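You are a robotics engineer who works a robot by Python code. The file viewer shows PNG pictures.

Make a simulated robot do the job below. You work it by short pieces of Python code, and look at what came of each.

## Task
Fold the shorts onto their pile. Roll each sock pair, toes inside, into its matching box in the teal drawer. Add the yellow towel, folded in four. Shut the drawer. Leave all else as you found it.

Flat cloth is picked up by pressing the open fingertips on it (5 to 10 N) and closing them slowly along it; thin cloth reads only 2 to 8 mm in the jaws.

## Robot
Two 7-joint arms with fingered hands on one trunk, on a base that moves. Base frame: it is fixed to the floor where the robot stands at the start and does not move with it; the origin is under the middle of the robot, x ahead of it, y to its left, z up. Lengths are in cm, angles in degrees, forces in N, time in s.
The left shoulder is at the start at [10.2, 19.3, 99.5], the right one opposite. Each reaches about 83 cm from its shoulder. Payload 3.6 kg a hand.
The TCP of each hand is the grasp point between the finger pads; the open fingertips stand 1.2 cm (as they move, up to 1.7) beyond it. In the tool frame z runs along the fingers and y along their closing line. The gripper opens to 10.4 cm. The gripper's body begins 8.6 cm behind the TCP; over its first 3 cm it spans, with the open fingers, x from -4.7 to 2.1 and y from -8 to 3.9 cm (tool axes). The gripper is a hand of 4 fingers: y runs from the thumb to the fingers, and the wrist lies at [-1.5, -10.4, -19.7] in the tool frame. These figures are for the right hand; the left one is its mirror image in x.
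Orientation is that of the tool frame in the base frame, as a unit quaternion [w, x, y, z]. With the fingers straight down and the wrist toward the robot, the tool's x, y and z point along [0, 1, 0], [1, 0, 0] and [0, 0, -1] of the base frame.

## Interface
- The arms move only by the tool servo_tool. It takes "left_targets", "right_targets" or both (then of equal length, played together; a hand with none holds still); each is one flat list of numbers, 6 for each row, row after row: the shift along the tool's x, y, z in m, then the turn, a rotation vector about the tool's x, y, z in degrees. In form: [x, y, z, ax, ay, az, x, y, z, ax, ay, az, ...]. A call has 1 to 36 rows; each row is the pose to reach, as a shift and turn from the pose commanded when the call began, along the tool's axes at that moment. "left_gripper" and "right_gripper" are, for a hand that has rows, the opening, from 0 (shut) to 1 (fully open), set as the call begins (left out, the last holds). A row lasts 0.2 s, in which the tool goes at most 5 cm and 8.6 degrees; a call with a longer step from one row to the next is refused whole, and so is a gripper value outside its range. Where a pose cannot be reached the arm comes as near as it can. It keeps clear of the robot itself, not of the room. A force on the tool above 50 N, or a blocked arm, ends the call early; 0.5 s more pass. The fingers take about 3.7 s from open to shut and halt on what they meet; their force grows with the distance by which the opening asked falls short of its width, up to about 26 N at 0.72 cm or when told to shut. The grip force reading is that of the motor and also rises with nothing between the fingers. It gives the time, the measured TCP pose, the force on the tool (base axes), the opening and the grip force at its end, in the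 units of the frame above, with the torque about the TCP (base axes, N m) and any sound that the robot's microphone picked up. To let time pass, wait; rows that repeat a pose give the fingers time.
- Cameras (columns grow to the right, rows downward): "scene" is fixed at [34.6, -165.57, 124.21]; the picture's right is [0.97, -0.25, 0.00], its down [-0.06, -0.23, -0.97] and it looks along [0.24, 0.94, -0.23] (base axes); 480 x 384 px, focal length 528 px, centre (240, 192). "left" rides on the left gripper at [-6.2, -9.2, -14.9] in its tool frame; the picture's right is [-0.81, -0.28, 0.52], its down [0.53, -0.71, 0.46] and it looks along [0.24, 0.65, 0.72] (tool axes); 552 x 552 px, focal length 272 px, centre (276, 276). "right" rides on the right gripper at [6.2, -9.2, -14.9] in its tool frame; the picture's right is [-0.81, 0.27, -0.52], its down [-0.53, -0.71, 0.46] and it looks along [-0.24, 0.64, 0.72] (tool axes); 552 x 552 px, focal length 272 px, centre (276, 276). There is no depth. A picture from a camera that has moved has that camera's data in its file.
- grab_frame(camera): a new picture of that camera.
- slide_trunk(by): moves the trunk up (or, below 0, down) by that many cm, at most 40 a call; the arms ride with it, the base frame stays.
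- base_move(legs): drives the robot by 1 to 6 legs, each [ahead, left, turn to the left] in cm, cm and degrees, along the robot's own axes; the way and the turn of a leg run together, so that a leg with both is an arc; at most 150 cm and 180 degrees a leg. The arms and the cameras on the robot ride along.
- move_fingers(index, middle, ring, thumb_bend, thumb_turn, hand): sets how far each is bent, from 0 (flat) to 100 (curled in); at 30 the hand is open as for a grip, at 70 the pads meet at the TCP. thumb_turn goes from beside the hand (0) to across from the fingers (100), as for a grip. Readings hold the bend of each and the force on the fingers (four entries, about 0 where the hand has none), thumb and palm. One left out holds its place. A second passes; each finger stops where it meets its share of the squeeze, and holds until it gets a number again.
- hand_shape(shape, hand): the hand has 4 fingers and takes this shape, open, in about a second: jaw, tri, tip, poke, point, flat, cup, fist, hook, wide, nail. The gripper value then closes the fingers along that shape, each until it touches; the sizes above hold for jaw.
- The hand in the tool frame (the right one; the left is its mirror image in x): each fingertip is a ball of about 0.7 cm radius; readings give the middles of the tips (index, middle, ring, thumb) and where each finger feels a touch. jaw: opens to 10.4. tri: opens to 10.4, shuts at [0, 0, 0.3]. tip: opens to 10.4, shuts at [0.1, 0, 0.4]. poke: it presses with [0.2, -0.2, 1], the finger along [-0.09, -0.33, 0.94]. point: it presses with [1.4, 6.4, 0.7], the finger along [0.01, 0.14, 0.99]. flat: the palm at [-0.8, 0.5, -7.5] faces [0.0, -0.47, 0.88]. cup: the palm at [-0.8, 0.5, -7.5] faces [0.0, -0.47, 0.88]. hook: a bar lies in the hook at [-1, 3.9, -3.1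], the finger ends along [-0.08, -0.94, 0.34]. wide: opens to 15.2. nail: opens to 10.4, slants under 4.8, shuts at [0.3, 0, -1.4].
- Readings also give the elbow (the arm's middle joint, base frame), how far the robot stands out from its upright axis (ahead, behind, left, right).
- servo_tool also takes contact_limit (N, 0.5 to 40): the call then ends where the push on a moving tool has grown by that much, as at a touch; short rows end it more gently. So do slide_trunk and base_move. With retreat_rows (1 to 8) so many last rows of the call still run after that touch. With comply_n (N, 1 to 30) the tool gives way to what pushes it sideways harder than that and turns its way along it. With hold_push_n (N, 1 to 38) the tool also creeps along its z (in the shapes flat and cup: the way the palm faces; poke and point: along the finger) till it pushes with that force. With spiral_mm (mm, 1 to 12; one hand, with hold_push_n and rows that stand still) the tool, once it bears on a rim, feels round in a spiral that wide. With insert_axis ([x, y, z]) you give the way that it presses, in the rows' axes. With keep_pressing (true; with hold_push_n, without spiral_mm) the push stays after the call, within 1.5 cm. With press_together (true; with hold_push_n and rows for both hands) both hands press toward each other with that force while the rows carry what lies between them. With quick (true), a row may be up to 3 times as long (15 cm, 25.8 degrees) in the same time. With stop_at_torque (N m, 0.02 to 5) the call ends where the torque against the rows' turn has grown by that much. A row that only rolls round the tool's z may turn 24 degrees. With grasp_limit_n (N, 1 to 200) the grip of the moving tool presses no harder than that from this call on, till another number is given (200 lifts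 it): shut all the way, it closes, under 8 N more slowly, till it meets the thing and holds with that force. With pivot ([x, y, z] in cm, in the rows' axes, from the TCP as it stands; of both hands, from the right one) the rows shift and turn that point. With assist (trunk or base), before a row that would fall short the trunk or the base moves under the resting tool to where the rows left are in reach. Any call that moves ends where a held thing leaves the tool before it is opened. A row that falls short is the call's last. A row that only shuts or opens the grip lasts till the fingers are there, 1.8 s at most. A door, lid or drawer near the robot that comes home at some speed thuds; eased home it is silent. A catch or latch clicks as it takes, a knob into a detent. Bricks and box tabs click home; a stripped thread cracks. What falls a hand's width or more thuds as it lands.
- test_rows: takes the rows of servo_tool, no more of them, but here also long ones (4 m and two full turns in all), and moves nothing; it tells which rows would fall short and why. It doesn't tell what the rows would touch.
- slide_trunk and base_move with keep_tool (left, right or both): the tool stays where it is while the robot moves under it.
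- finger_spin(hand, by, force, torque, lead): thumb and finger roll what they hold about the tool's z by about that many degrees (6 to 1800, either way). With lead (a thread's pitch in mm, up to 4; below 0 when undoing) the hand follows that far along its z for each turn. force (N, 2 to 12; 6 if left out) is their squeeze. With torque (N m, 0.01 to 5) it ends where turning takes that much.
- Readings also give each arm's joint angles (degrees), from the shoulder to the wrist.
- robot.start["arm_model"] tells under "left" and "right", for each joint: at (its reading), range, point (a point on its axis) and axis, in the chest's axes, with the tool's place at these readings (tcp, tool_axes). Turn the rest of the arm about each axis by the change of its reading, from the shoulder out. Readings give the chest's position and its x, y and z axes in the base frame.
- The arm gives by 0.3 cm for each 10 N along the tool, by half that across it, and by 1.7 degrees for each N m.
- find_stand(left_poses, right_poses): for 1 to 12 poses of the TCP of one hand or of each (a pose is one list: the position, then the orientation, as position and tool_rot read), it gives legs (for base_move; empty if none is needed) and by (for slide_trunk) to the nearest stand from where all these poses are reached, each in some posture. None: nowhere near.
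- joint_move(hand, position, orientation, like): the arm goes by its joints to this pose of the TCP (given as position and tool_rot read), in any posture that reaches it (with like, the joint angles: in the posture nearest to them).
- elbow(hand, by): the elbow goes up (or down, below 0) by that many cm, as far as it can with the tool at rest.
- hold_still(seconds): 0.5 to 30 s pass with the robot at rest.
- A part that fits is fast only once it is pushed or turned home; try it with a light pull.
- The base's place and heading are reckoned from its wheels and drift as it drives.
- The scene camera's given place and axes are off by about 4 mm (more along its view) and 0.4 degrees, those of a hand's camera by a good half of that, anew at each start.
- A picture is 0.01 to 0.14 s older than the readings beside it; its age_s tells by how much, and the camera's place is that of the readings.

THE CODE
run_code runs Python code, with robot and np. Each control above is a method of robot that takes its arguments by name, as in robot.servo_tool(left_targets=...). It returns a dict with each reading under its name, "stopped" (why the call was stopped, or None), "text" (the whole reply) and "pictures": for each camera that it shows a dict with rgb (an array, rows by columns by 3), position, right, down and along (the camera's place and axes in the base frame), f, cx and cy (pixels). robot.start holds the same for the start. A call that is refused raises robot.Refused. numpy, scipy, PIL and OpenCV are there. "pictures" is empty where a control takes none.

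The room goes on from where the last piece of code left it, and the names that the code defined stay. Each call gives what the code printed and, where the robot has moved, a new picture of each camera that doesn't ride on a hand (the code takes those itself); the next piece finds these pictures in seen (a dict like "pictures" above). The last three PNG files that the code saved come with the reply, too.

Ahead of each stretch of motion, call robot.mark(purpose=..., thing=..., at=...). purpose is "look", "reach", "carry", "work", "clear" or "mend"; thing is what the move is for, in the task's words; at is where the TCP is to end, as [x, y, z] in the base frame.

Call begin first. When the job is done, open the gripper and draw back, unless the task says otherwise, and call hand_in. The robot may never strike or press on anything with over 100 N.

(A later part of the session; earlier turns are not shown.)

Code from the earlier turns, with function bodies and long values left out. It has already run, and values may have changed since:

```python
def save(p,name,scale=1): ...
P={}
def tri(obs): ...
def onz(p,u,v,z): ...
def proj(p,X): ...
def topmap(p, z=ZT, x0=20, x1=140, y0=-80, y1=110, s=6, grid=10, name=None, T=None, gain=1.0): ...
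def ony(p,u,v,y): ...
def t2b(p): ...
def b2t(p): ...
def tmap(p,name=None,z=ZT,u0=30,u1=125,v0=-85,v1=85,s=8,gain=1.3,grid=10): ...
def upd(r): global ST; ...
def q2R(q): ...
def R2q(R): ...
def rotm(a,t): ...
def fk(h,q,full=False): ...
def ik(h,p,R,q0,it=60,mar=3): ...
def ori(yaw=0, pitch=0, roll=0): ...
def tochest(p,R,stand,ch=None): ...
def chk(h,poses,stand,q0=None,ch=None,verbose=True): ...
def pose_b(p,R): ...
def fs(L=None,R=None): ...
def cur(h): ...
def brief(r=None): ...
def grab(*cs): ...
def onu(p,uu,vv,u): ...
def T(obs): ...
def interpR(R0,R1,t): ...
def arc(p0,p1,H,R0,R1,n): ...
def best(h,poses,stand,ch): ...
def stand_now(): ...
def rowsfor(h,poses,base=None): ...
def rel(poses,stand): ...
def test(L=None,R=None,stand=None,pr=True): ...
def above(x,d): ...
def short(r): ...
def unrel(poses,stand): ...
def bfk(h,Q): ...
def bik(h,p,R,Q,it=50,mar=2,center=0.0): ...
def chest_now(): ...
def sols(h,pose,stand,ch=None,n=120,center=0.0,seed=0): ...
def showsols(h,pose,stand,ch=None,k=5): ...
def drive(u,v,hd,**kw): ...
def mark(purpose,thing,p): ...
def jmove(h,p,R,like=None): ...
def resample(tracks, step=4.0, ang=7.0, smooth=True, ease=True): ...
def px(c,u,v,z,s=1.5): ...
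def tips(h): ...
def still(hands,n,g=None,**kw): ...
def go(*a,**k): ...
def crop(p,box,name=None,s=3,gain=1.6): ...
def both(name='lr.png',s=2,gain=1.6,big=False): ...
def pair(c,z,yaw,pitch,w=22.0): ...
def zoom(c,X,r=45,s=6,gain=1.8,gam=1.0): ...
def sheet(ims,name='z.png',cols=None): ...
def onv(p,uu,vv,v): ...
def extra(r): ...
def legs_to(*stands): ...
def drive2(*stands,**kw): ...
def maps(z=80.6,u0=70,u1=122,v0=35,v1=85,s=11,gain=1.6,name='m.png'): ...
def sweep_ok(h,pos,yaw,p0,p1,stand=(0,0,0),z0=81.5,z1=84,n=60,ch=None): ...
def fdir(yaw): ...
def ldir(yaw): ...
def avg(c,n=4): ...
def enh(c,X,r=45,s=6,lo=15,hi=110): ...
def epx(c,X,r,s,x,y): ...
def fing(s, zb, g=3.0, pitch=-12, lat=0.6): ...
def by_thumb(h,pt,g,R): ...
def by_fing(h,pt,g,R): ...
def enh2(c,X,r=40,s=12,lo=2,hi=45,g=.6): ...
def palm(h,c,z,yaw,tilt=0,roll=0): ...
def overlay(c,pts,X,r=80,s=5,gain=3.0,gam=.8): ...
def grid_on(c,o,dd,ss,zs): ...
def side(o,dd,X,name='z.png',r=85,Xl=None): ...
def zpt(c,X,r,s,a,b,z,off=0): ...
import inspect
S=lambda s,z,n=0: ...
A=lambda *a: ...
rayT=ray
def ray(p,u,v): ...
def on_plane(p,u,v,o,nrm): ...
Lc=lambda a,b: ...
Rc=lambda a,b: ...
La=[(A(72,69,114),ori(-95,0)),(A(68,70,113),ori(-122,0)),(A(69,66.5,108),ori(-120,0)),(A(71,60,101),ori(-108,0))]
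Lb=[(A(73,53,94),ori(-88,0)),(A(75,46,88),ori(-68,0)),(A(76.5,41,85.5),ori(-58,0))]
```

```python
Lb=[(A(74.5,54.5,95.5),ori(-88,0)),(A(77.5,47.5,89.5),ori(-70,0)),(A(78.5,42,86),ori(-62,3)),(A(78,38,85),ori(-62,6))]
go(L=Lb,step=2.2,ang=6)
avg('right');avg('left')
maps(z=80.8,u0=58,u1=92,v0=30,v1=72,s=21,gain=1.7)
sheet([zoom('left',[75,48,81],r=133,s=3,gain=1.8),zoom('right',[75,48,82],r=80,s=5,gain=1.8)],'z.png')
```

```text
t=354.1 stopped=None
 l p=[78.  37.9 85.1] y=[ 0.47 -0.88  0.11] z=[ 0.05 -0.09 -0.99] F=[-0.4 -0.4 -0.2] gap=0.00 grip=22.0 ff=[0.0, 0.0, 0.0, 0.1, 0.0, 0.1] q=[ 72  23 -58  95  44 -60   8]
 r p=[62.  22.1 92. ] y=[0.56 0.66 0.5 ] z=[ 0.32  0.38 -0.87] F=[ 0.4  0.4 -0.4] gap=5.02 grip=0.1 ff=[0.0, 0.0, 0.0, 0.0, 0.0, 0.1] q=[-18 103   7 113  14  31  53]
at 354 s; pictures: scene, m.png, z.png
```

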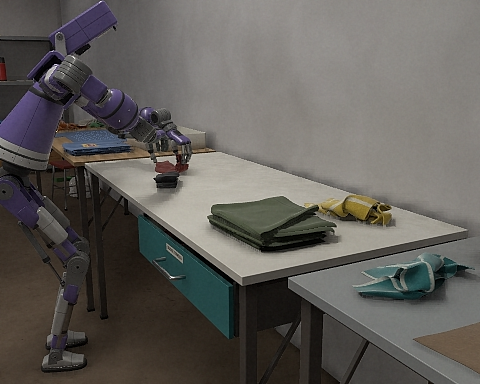

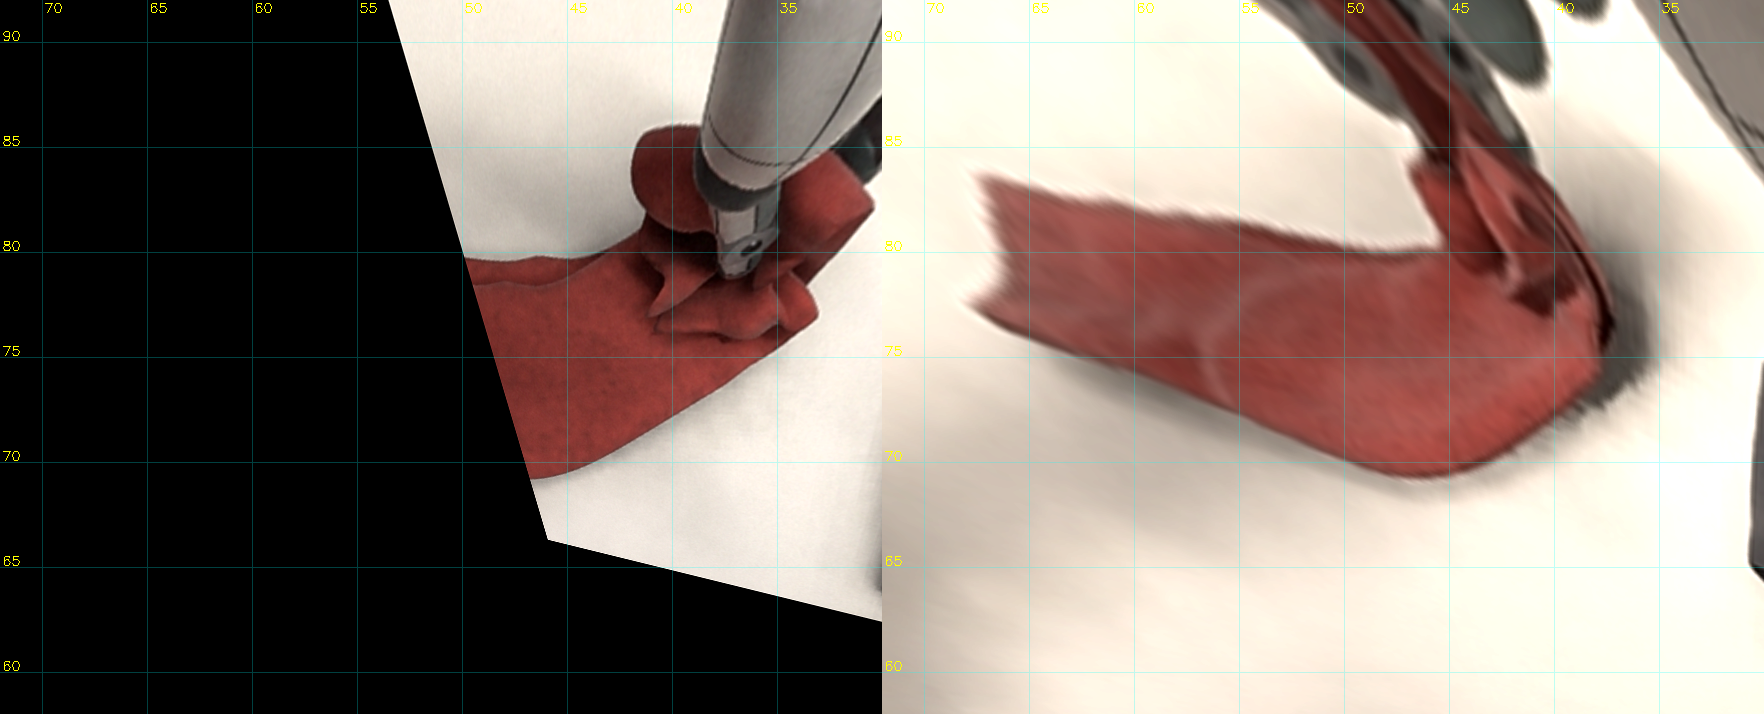

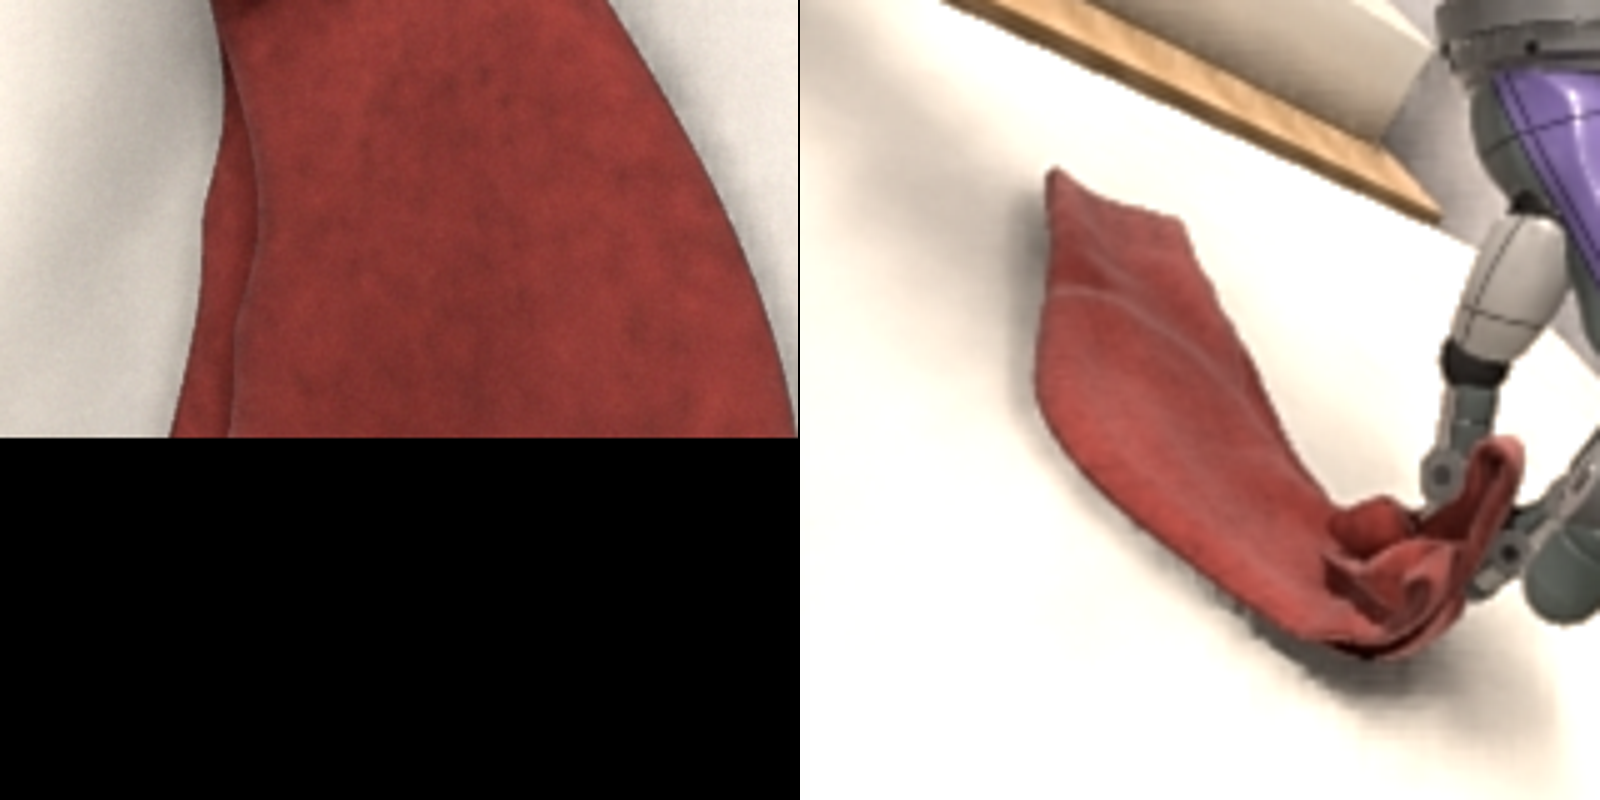

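```python
Lc_=[(A(77.2,40.2,86.2),ori(-63,18)),(A(76.2,43.2,85.6),ori(-66,31)),(A(75.5,45.6,83.6),ori(-68,41))]
go(L=Lc_,step=1.2,ang=5)
print(tips('left'))
avg('right');avg('left')
maps(z=80.8,u0=58,u1=92,v0=30,v1=72,s=21,gain=1.7)
sheet([zoom('left',[75,45,82],r=100,s=4,gain=1.8),zoom('right',[75,46,82],r=57,s=7,gain=1.8)],'z.png')
```

```text
t=356.7 stopped=None
 l p=[75.6 45.7 83.5] y=[ 0.28 -0.7   0.66] z=[ 0.24 -0.61 -0.75] F=[-0.3 -0.3  0. ] gap=0.00 grip=22.4 ff=[0.0, 0.0, 0.1, 0.0, 0.0, 0.0] q=[ 73  50 -86 102  64  11  -9]
 r p=[62.  22.1 92. ] y=[0.56 0.66 0.5 ] z=[ 0.32  0.38 -0.87] F=[ 0.5  0.4 -0.2] gap=5.02 grip=0.1 ff=[0.0, 0.0, 0.0, 0.0, 0.0, 0.1] q=[-18 103   7 113  14  31  53]
[[75.5 44.4 83.7]
 [76.9 45.3 83.6]
 [78.2 46.6 83.6]
 [75.2 45.7 82.7]]
at 357 s; pictures: scene, m.png, z.png
```

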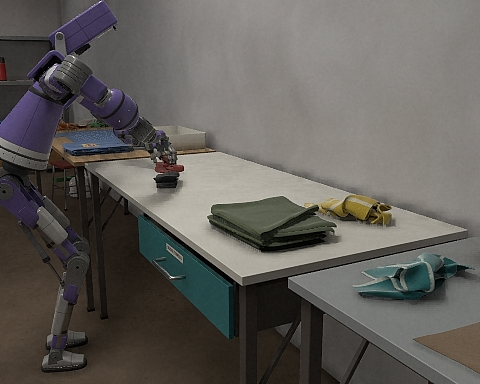

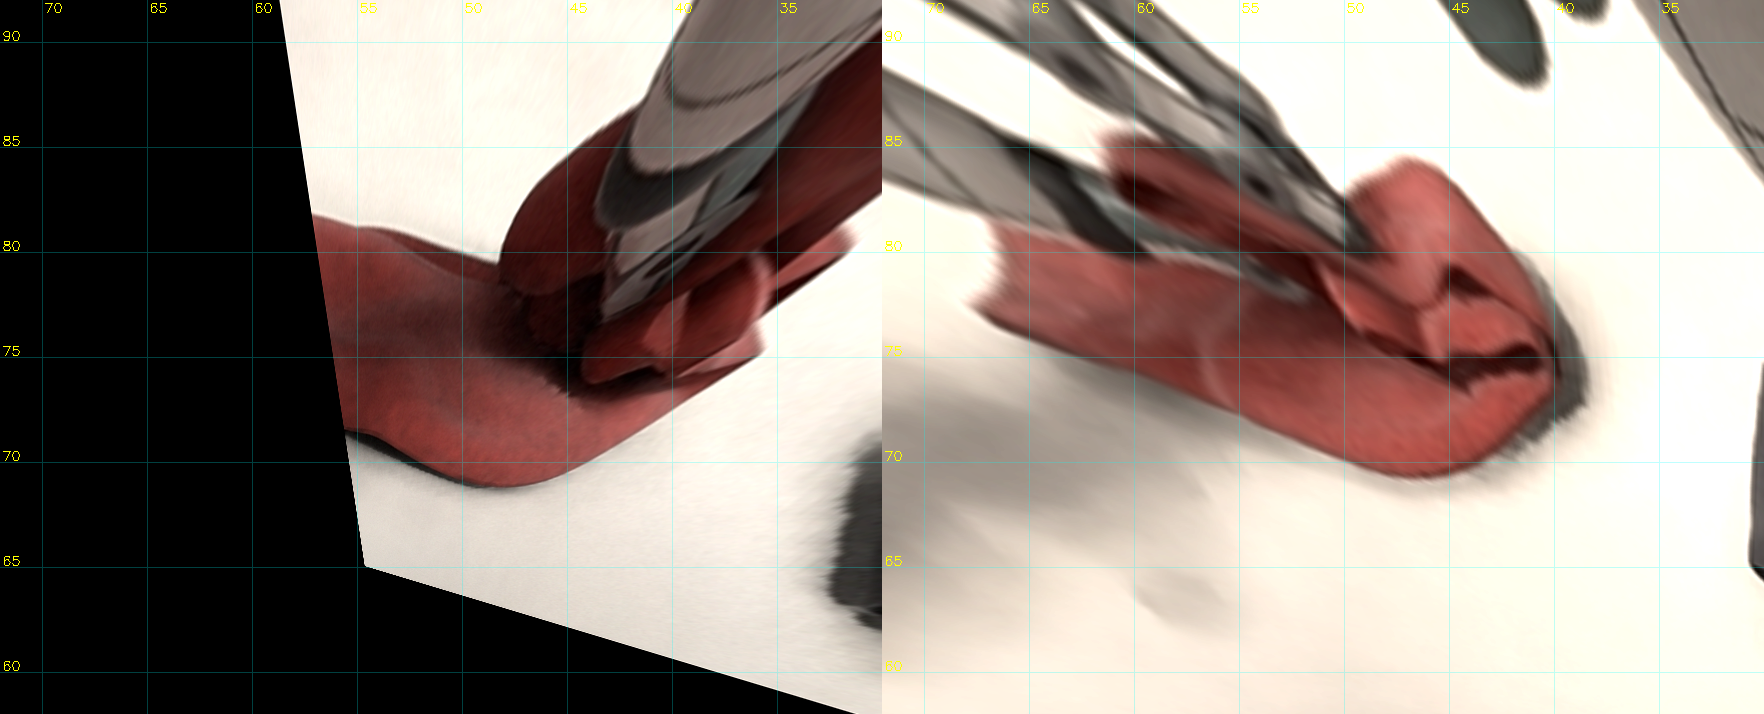

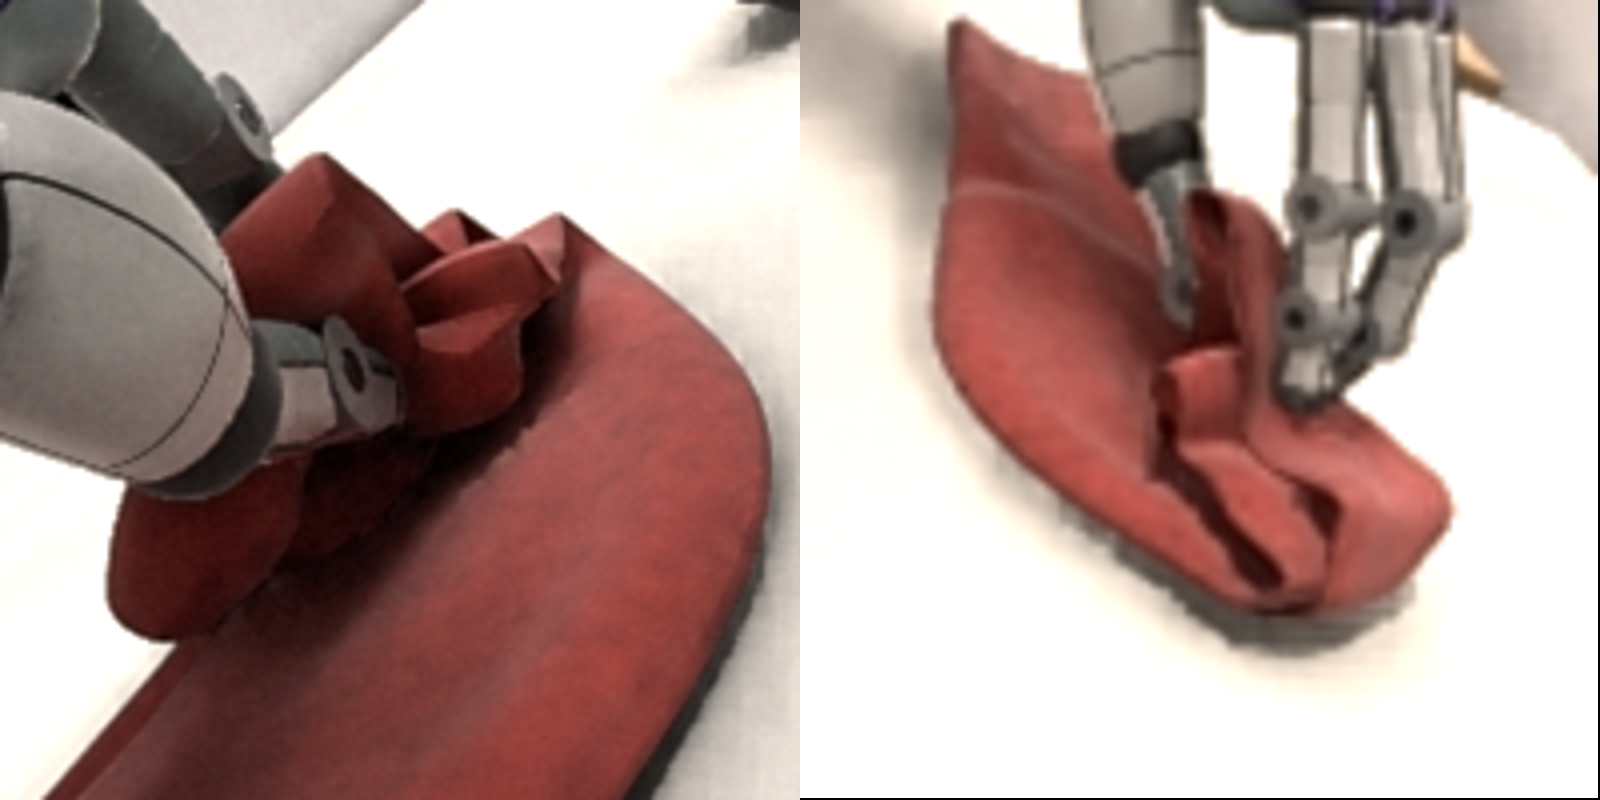

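```python
R41=ori(-70,41)
go(L=[(A(74.8,45.6,82.9),R41)],step=0.8,show=False)
th=tips('left')[3];print(th)
f_=fdir(105)
w=[by_thumb('left',th+f_*0.3,1.3,R41),by_thumb('left',th+f_*1.8,2.4,R41),by_thumb('left',th+f_*4.0+[0,0,.1],2.8,R41),by_thumb('left',th+f_*6.0+[0,0,.6],3.0,ori(-70,38))]
print([x[0].round(1) for x in w])
mark('reach','red sock pair',A(76,43,88))
go(L=w,gl=0.30,step=0.8,show=False)
go(L=[(A(73.5,51.5,88),ori(-70,24)),(A(75.5,45,89),ori(-70,2))],gl=0.48,step=2.5)
print(tips('left'))
avg('right');avg('left')
maps(z=81.5,u0=58,u1=92,v0=30,v1=72,s=21,gain=1.7)
sheet([zoom('left',[75,45,82],r=100,s=4,gain=1.8),zoom('right',[75,46,82],r=57,s=7,gain=1.8)],'z.png')
```

```text
[74.4 45.6 82.2]
[array([74.6, 45.1, 83.3]), array([74.4, 46.1, 83.7]), array([73.9, 48.1, 83.9]), array([73.4, 49.9, 84.4])]
t=361.6 stopped=None
 l p=[75.4 44.9 88.9] y=[ 0.34 -0.94  0.03] z=[ 0.01 -0.03 -1.  ] F=[-0.1 -0.4 -0.3] gap=5.02 grip=0.1 ff=[0.0, 0.1, 0.0, 0.1, 0.0, 0.1] q=[ 93  40 -81 107  66 -51  10]
 r p=[62.  22.1 92. ] y=[0.56 0.67 0.5 ] z=[ 0.31  0.38 -0.87] F=[ 0.6  0.5 -0.2] gap=5.02 grip=0.1 ff=[0.0, 0.1, 0.0, 0.0, 0.1, 0.0] q=[-19 103   7 113  14  31  53]
[[75.9 41.7 88.7]
 [77.5 42.3 88.7]
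 [79.1 42.9 89. ]
 [74.3 48.  88.6]]
at 362 s; pictures: scene, m.png, z.png
```

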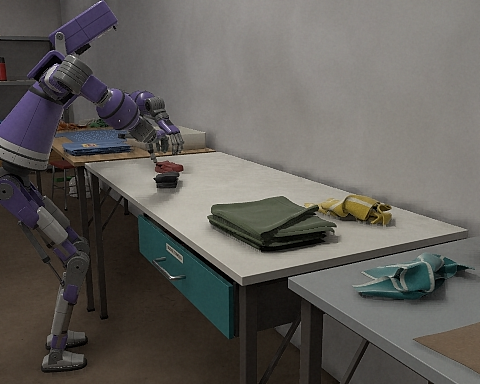

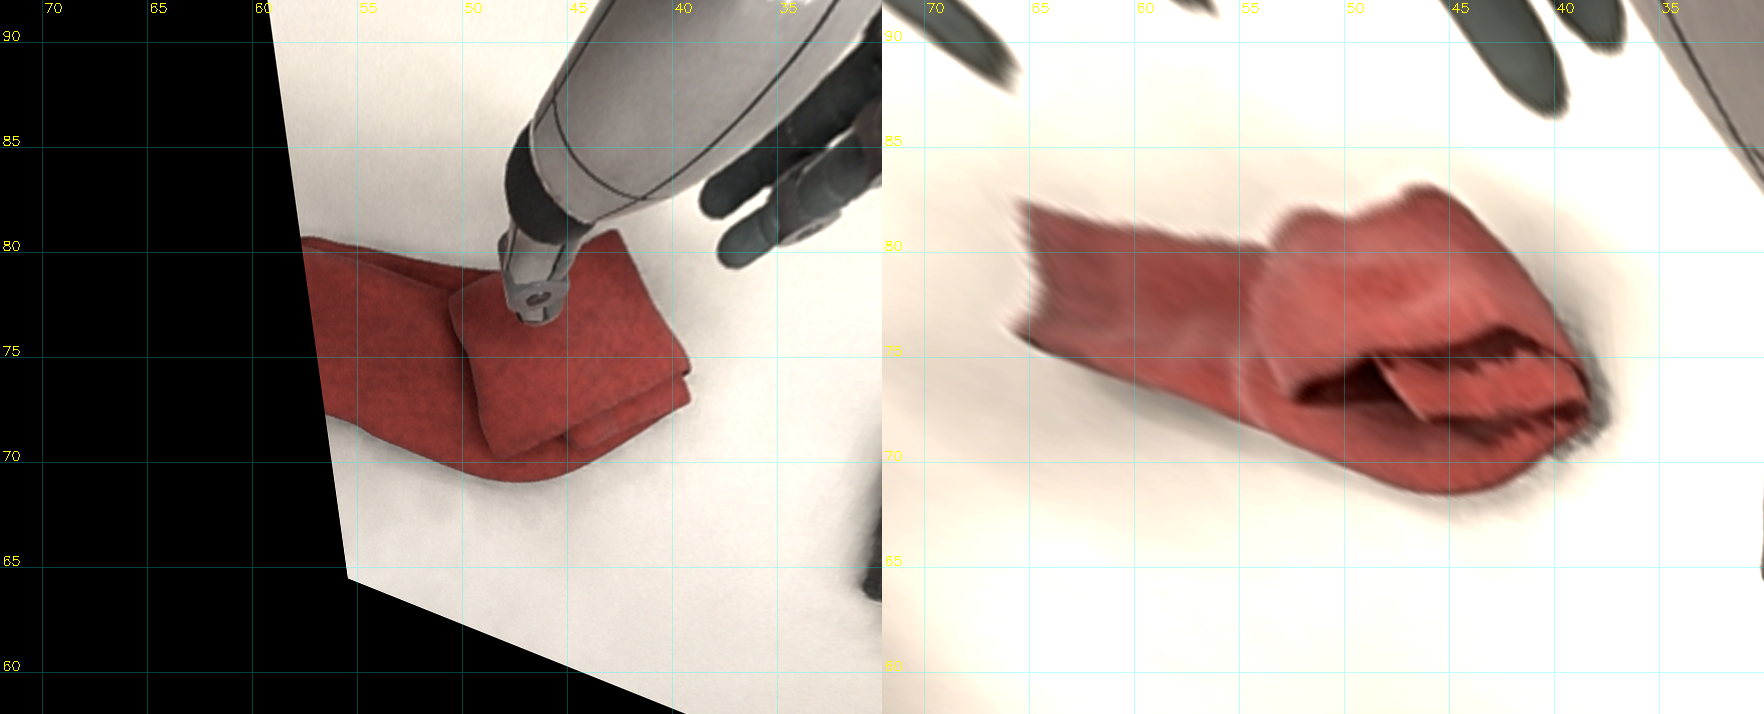

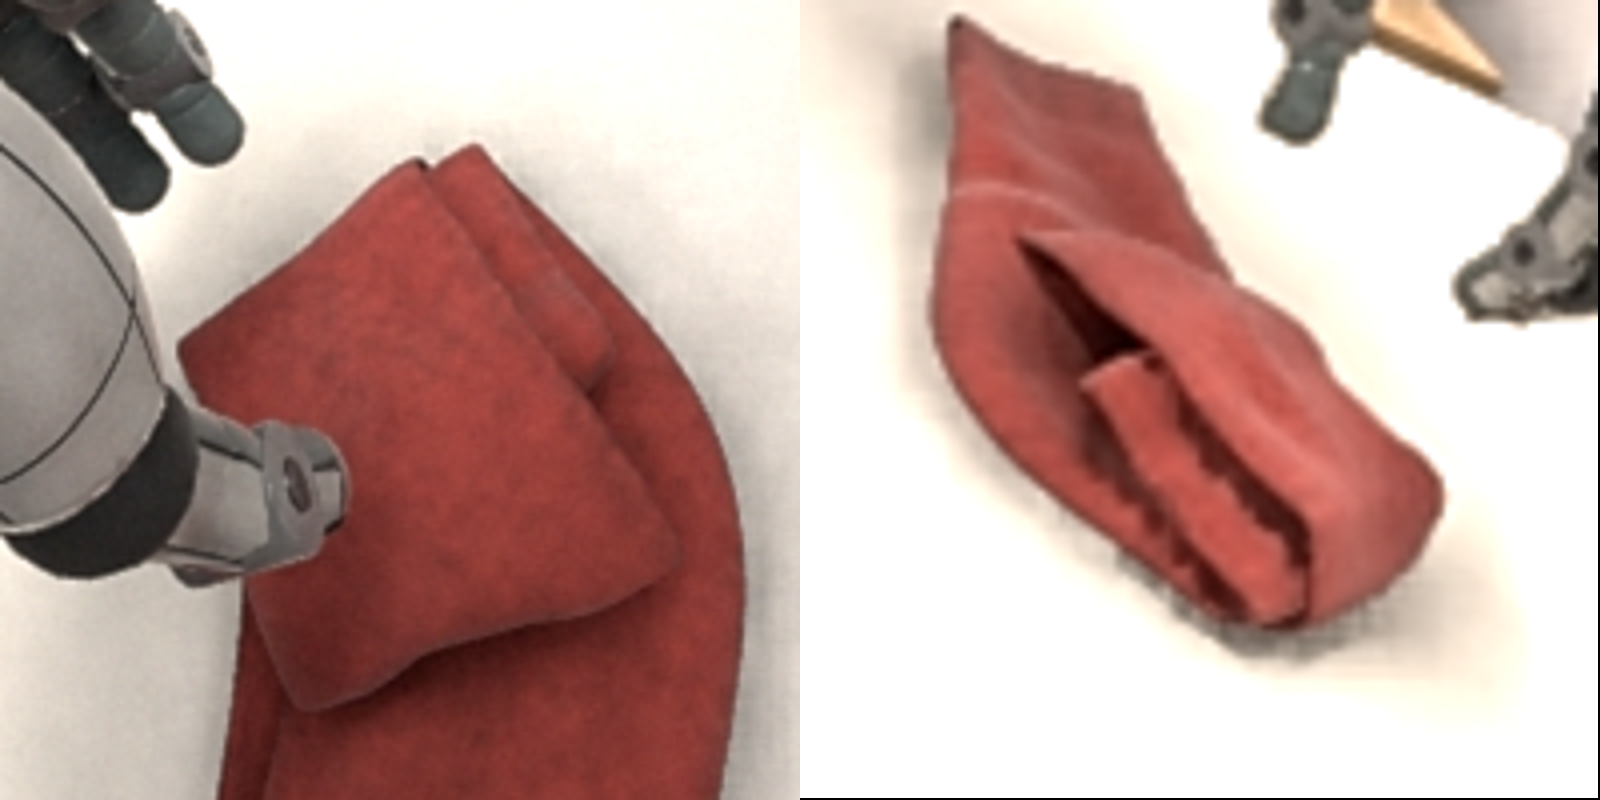

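```python
flip=[(A(75.8,43.6,85.6),ori(-68,0)),(A(75.0,47.0,88.8),ori(-76,10)),(A(74.8,51.8,89.2),ori(-86,21)),(A(75.6,55.8,86.8),ori(-96,31)),(A(76.2,57.6,83.5),ori(-102,39))]
print(short(test([(A(76.1,41.9,81.3),ori(-66,-8))]+flip,None,pr=False)))
go(L=[(A(75.9,42.4,86),ori(-67,-5)),(A(76.1,41.9,83.4),ori(-66,-8))],step=2,show=False)
go(L=[(A(76.1,41.9,81.8),ori(-66,-8))],step=0.6,contact_limit=4)
print(tips('left'))
r=still(['left'],10,g=0,hold_push_n=5,grasp_limit_n=16);brief(r)
print(tips('left'))
avg('right');avg('left')
sheet([zoom('left',[75,45,82],r=100,s=4,gain=1.8),zoom('right',[75,46,82],r=57,s=7,gain=1.8)],'z.png')
```

```text
every row is in reach
t=364.2 stopped=None
 l p=[76.2 41.9 81.8] y=[ 0.4  -0.91 -0.14] z=[-0.05  0.13 -0.99] F=[-0.7 -0.5  1.3] gap=5.05 grip=0.0 ff=[0.0, 0.0, 0.0, 0.1, 0.0, 0.0] q=[ 91  27 -84  92  60 -56  14]
 r p=[62.  22.1 92. ] y=[0.56 0.66 0.5 ] z=[ 0.32  0.38 -0.87] F=[ 0.6  0.4 -0.3] gap=5.02 grip=0.1 ff=[0.0, 0.1, 0.0, 0.0, 0.0, 0.1] q=[-19 103   7 113  14  31  53]
[[76.9 38.8 81.1]
 [78.5 39.5 81.1]
 [80.  40.2 81.4]
 [74.9 44.9 82.1]]
   >> left_mean force: [-1.21, 0.13, 5.57]
   >> right_mean force: [0.33, 0.4, -0.32]
t=369.0 stopped=None
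 l p=[76.1 41.9 81.8] y=[ 0.4  -0.91 -0.14] z=[-0.05  0.13 -0.99] F=[-1.2  0.2  5.3] gap=0.00 grip=16.1 ff=[0.0, 0.1, 0.0, 0.1, 0.1, 0.1] q=[ 90  27 -84  92  60 -56  14]
 r p=[62.  22.1 92. ] y=[0.56 0.66 0.5 ] z=[ 0.32  0.38 -0.87] F=[ 0.4  0.3 -0.2] gap=5.02 grip=0.0 ff=[0.1, 0.0, 0.1, 0.0, 0.0, 0.1] q=[-19 103   7 113  14  31  53]
[[75.7 42.  81.6]
 [77.1 42.4 81.3]
 [78.7 43.  81.7]
 [75.4 43.8 81.8]]
at 369 s; pictures: scene, z.png
```

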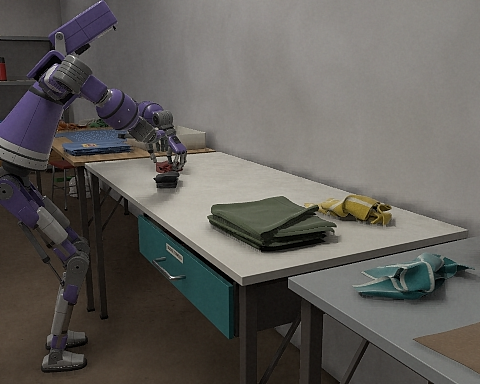

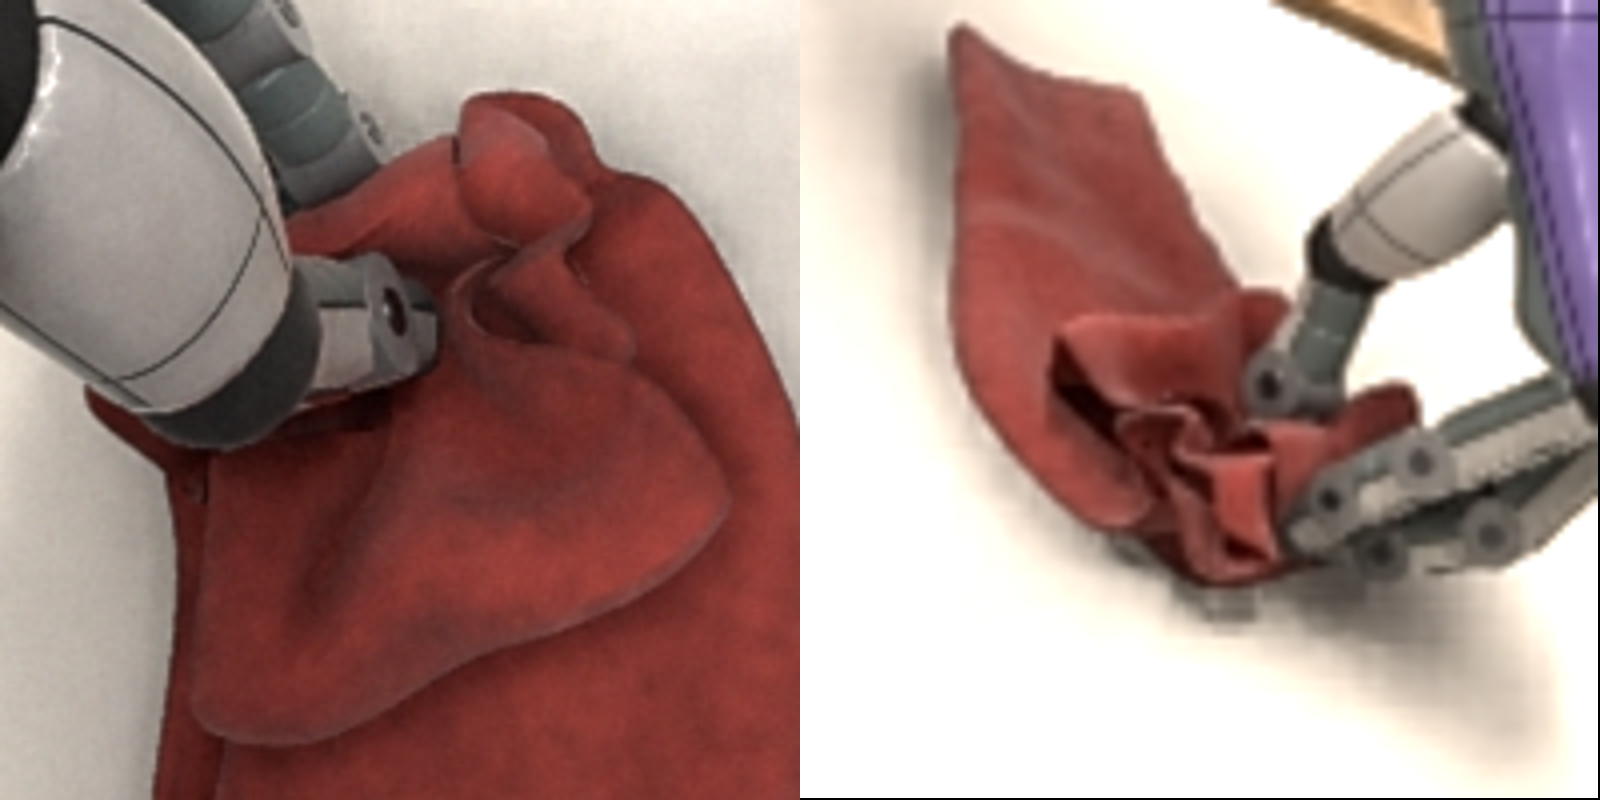

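```python
flip=[(A(75.8,43.5,85.3),ori(-68,0)),(A(75.1,46.8,88.0),ori(-76,10)),(A(74.9,51.2,88.2),ori(-86,21)),(A(75.5,54.8,86.0),ori(-96,31)),(A(76.0,56.2,83.4),ori(-102,39))]
mark('work','red sock pair',flip[-1][0])
go(L=flip,step=1.6,ang=5)
print(tips('left'))
avg('right');avg('left')
maps(z=81.0,u0=58,u1=92,v0=33,v1=75,s=21,gain=1.7)
sheet([zoom('left',[75,55,82],r=100,s=4,gain=1.8),zoom('right',[75,54,82],r=50,s=8,gain=1.8)],'z.png')
```

```text
t=372.5 stopped=None
 l p=[76.  56.2 83.2] y=[-0.16 -0.76  0.63] z=[-0.13 -0.62 -0.77] F=[-1.1 -0.4  2.1] gap=0.00 grip=15.8 ff=[0.0, 0.0, 0.0, 0.0, 0.0, 0.0] q=[  64   46  -55   71  142  -68 -103]
 r p=[62.  22.1 92. ] y=[0.56 0.66 0.5 ] z=[ 0.32  0.38 -0.87] F=[ 0.4  0.2 -0.4] gap=5.02 grip=0.0 ff=[0.0, 0.1, 0.1, 0.0, 0.0, 0.0] q=[-19 103   7 113  14  31  53]
[[75.6 56.1 82.9]
 [77.1 55.6 82.9]
 [78.7 55.5 83.2]
 [76.3 57.5 81.8]]
at 373 s; pictures: scene, m.png, z.png
```

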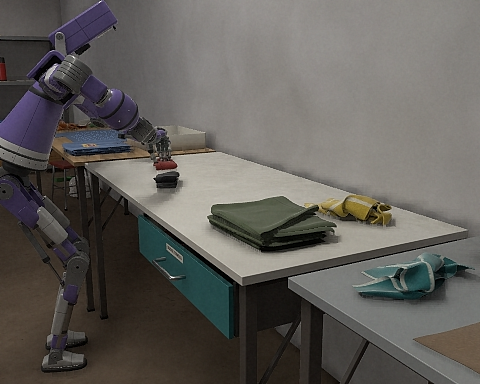

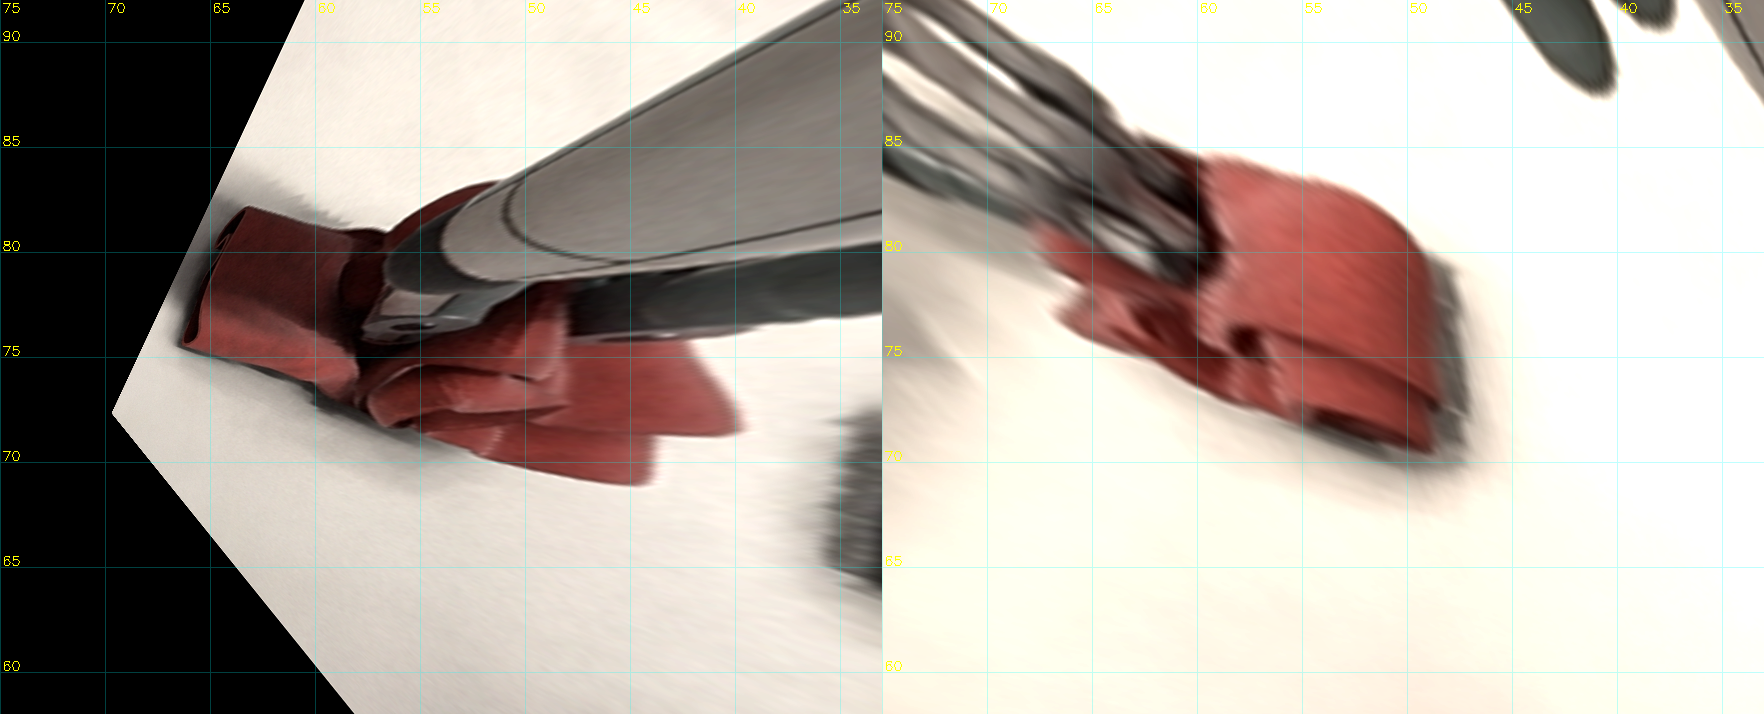

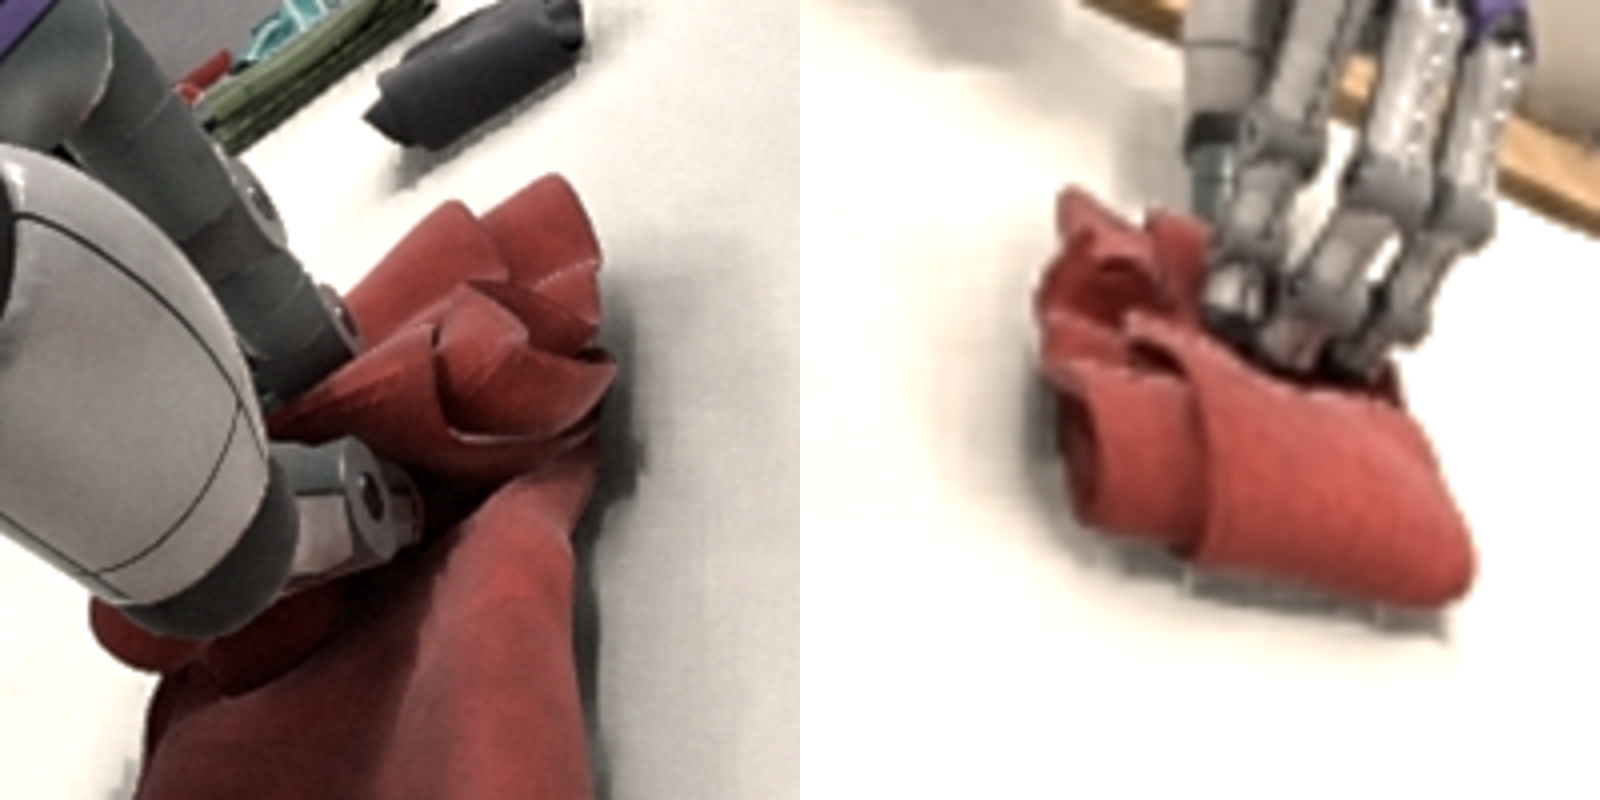

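```python
R39=ori(-102,39);th=tips('left')[3];f_=fdir(78)
w=[by_thumb('left',th+f_*0.3+[0,0,.1],1.5,R39),by_thumb('left',th+f_*1.3+[0,0,.3],2.8,R39),by_thumb('left',th+f_*2.8+[0,0,1.0],4.0,ori(-102,35))]
mark('reach','red sock pair',A(75,50,88))
go(L=w,gl=0.48,step=0.7,show=False)
go(L=[(A(76.2,57.5,88),ori(-98,22)),(A(75.3,52,88.8),ori(-90,2))],step=2.5)
print(tips('left'))
avg('right');avg('left')
maps(z=81.5,u0=58,u1=92,v0=33,v1=75,s=21,gain=1.7)
sheet([zoom('left',[75,53,82],r=100,s=4,gain=1.8),zoom('right',[75,54,82],r=50,s=8,gain=1.8)],'z.png')
```

```text
t=375.6 stopped=None
 l p=[75.3 51.9 88.8] y=[ 0.   -1.    0.03] z=[ 0.   -0.03 -1.  ] F=[-0.1 -0.5 -0.2] gap=4.98 grip=0.0 ff=[0.1, 0.0, 0.0, 0.0, 0.1, 0.1] q=[ 92  50 -78 104  92 -52 -31]
 r p=[62.  22.1 92. ] y=[0.56 0.67 0.5 ] z=[ 0.32  0.38 -0.87] F=[ 0.4  0.2 -0.3] gap=5.02 grip=0.0 ff=[0.0, 0.0, 0.1, 0.0, 0.0, 0.1] q=[-18 103   7 113  14  31  53]
[[74.7 48.7 88.6]
 [76.3 48.7 88.6]
 [78.1 48.6 89. ]
 [75.3 55.2 88.4]]
at 376 s; pictures: scene, m.png, z.png
```

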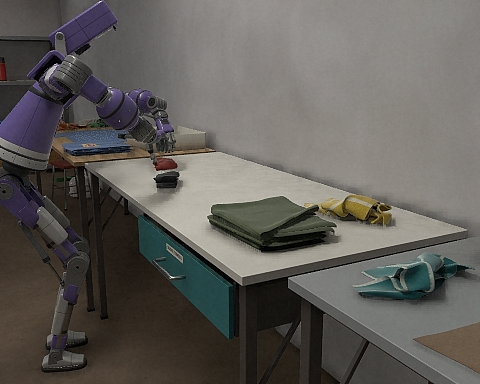

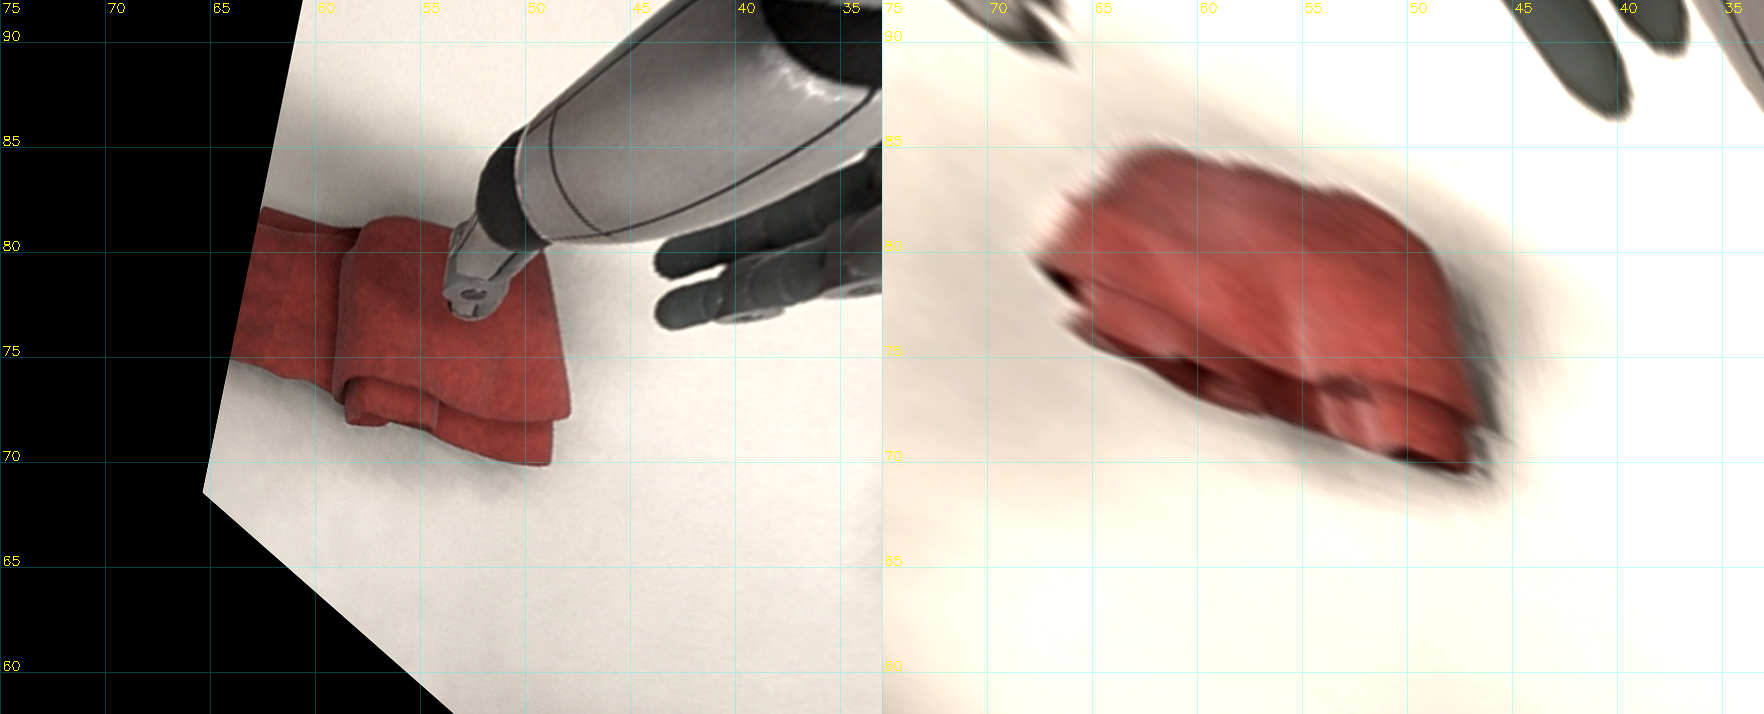

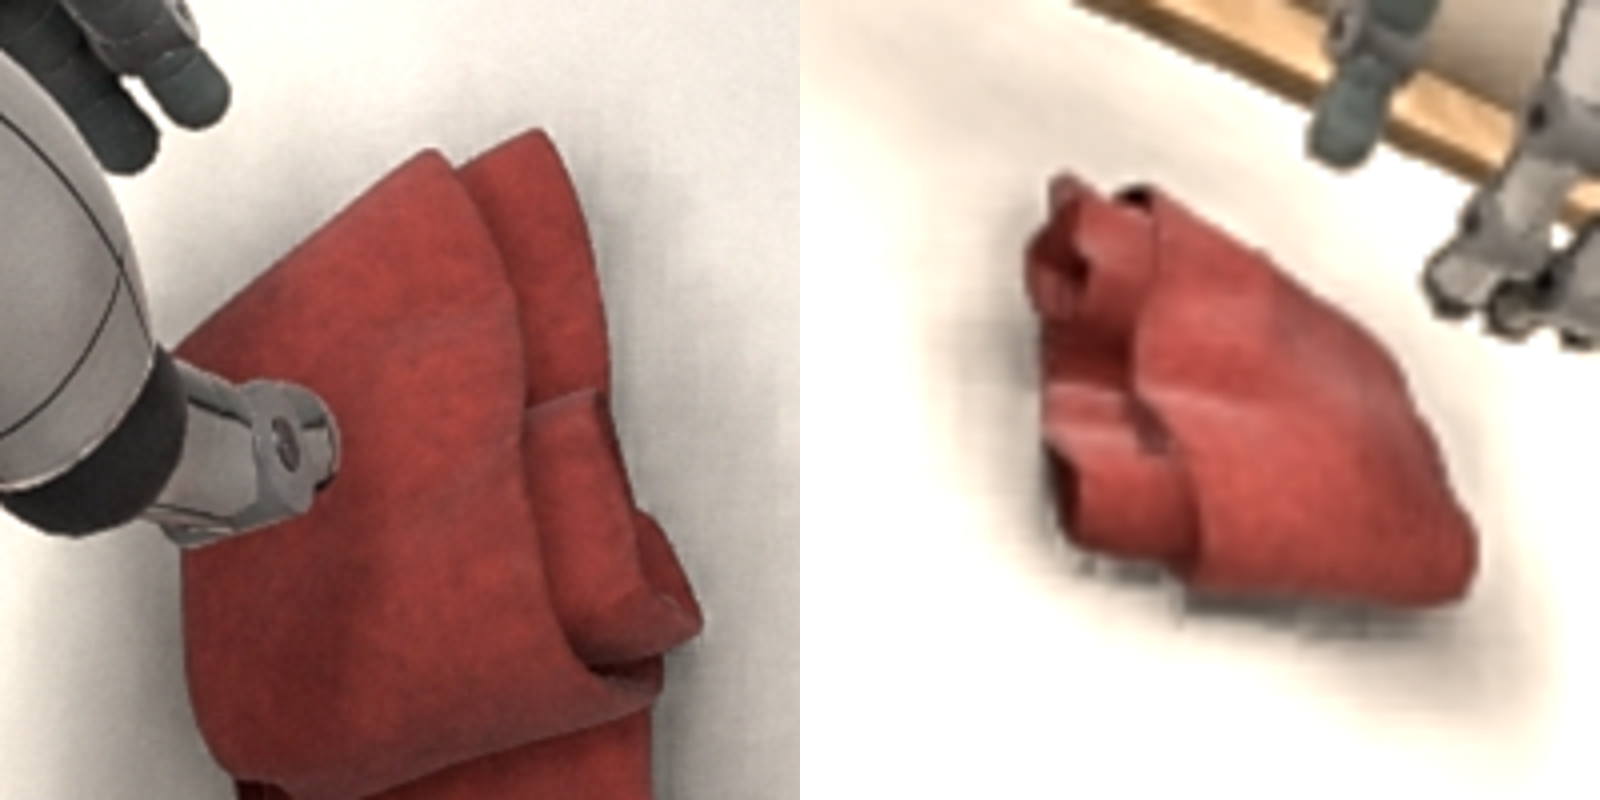

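```python
flip=[(A(75.2,51.8,85.8),ori(-83,0)),(A(75.7,55.4,89.0),ori(-87,10)),(A(76.6,60.0,89.4),ori(-92,21)),(A(77.6,64.0,87.0),ori(-97,31)),(A(78.2,65.6,83.4),ori(-100,39))]
print(short(test([(A(75.0,50.2,81.3),ori(-82,-8))]+flip,None,pr=False)))
go(L=[(A(75.1,50.6,86.4),ori(-85,-5)),(A(75.0,50.2,83.4),ori(-82,-8))],step=2,show=False)
go(L=[(A(75.0,50.2,81.8),ori(-82,-8))],step=0.6,contact_limit=4)
print(tips('left'))
r=still(['left'],10,g=0,hold_push_n=5,grasp_limit_n=16);brief(r)
print(tips('left'))
avg('right');avg('left')
maps(z=82,u0=58,u1=92,v0=33,v1=75,s=21,gain=1.7)
sheet([zoom('left',[75,53,82],r=100,s=4,gain=1.8),zoom('right',[75,54,82],r=50,s=8,gain=1.8)],'z.png')
```

```text
every row is in reach
t=378.0 stopped=None
 l p=[75.  50.2 81.9] y=[ 0.14 -0.98 -0.14] z=[-0.02  0.13 -0.99] F=[ 0.  -0.3  0.5] gap=4.98 grip=0.0 ff=[0.0, 0.1, 0.1, 0.1, 0.0, 0.0] q=[ 90  41 -84  99  75 -53 -13]
 r p=[62.  22.1 92. ] y=[0.56 0.66 0.5 ] z=[ 0.32  0.38 -0.87] F=[ 0.4  0.1 -0.2] gap=5.02 grip=0.0 ff=[0.0, 0.0, 0.0, 0.1, 0.0, 0.0] q=[-18 103   7 113  14  31  53]
[[74.9 47.  81.1]
 [76.5 47.2 81.1]
 [78.3 47.4 81.5]
 [74.6 53.5 82.1]]
   >> left_mean force: [-0.55, 0.26, 5.32]
   >> right_mean force: [0.42, 0.24, -0.44]
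t=382.1 stopped=None
 l p=[75.  50.2 81.7] y=[ 0.14 -0.98 -0.14] z=[-0.02  0.13 -0.99] F=[-0.1  0.4  4.9] gap=0.00 grip=16.2 ff=[0.0, 0.0, 0.0, 0.0, 0.0, 0.0] q=[ 90  41 -84  99  75 -53 -13]
 r p=[62.  22.1 92. ] y=[0.56 0.66 0.5 ] z=[ 0.32  0.38 -0.87] F=[ 0.5  0.2 -0.6] gap=5.02 grip=0.2 ff=[0.0, 0.1, 0.1, 0.0, 0.0, 0.0] q=[-18 103   7 113  14  31  53]
[[74.1 50.3 81.4]
 [76.1 50.2 81.2]
 [77.8 50.5 81.6]
 [74.8 51.9 81.6]]
at 382 s; pictures: scene, m.png, z.png
```

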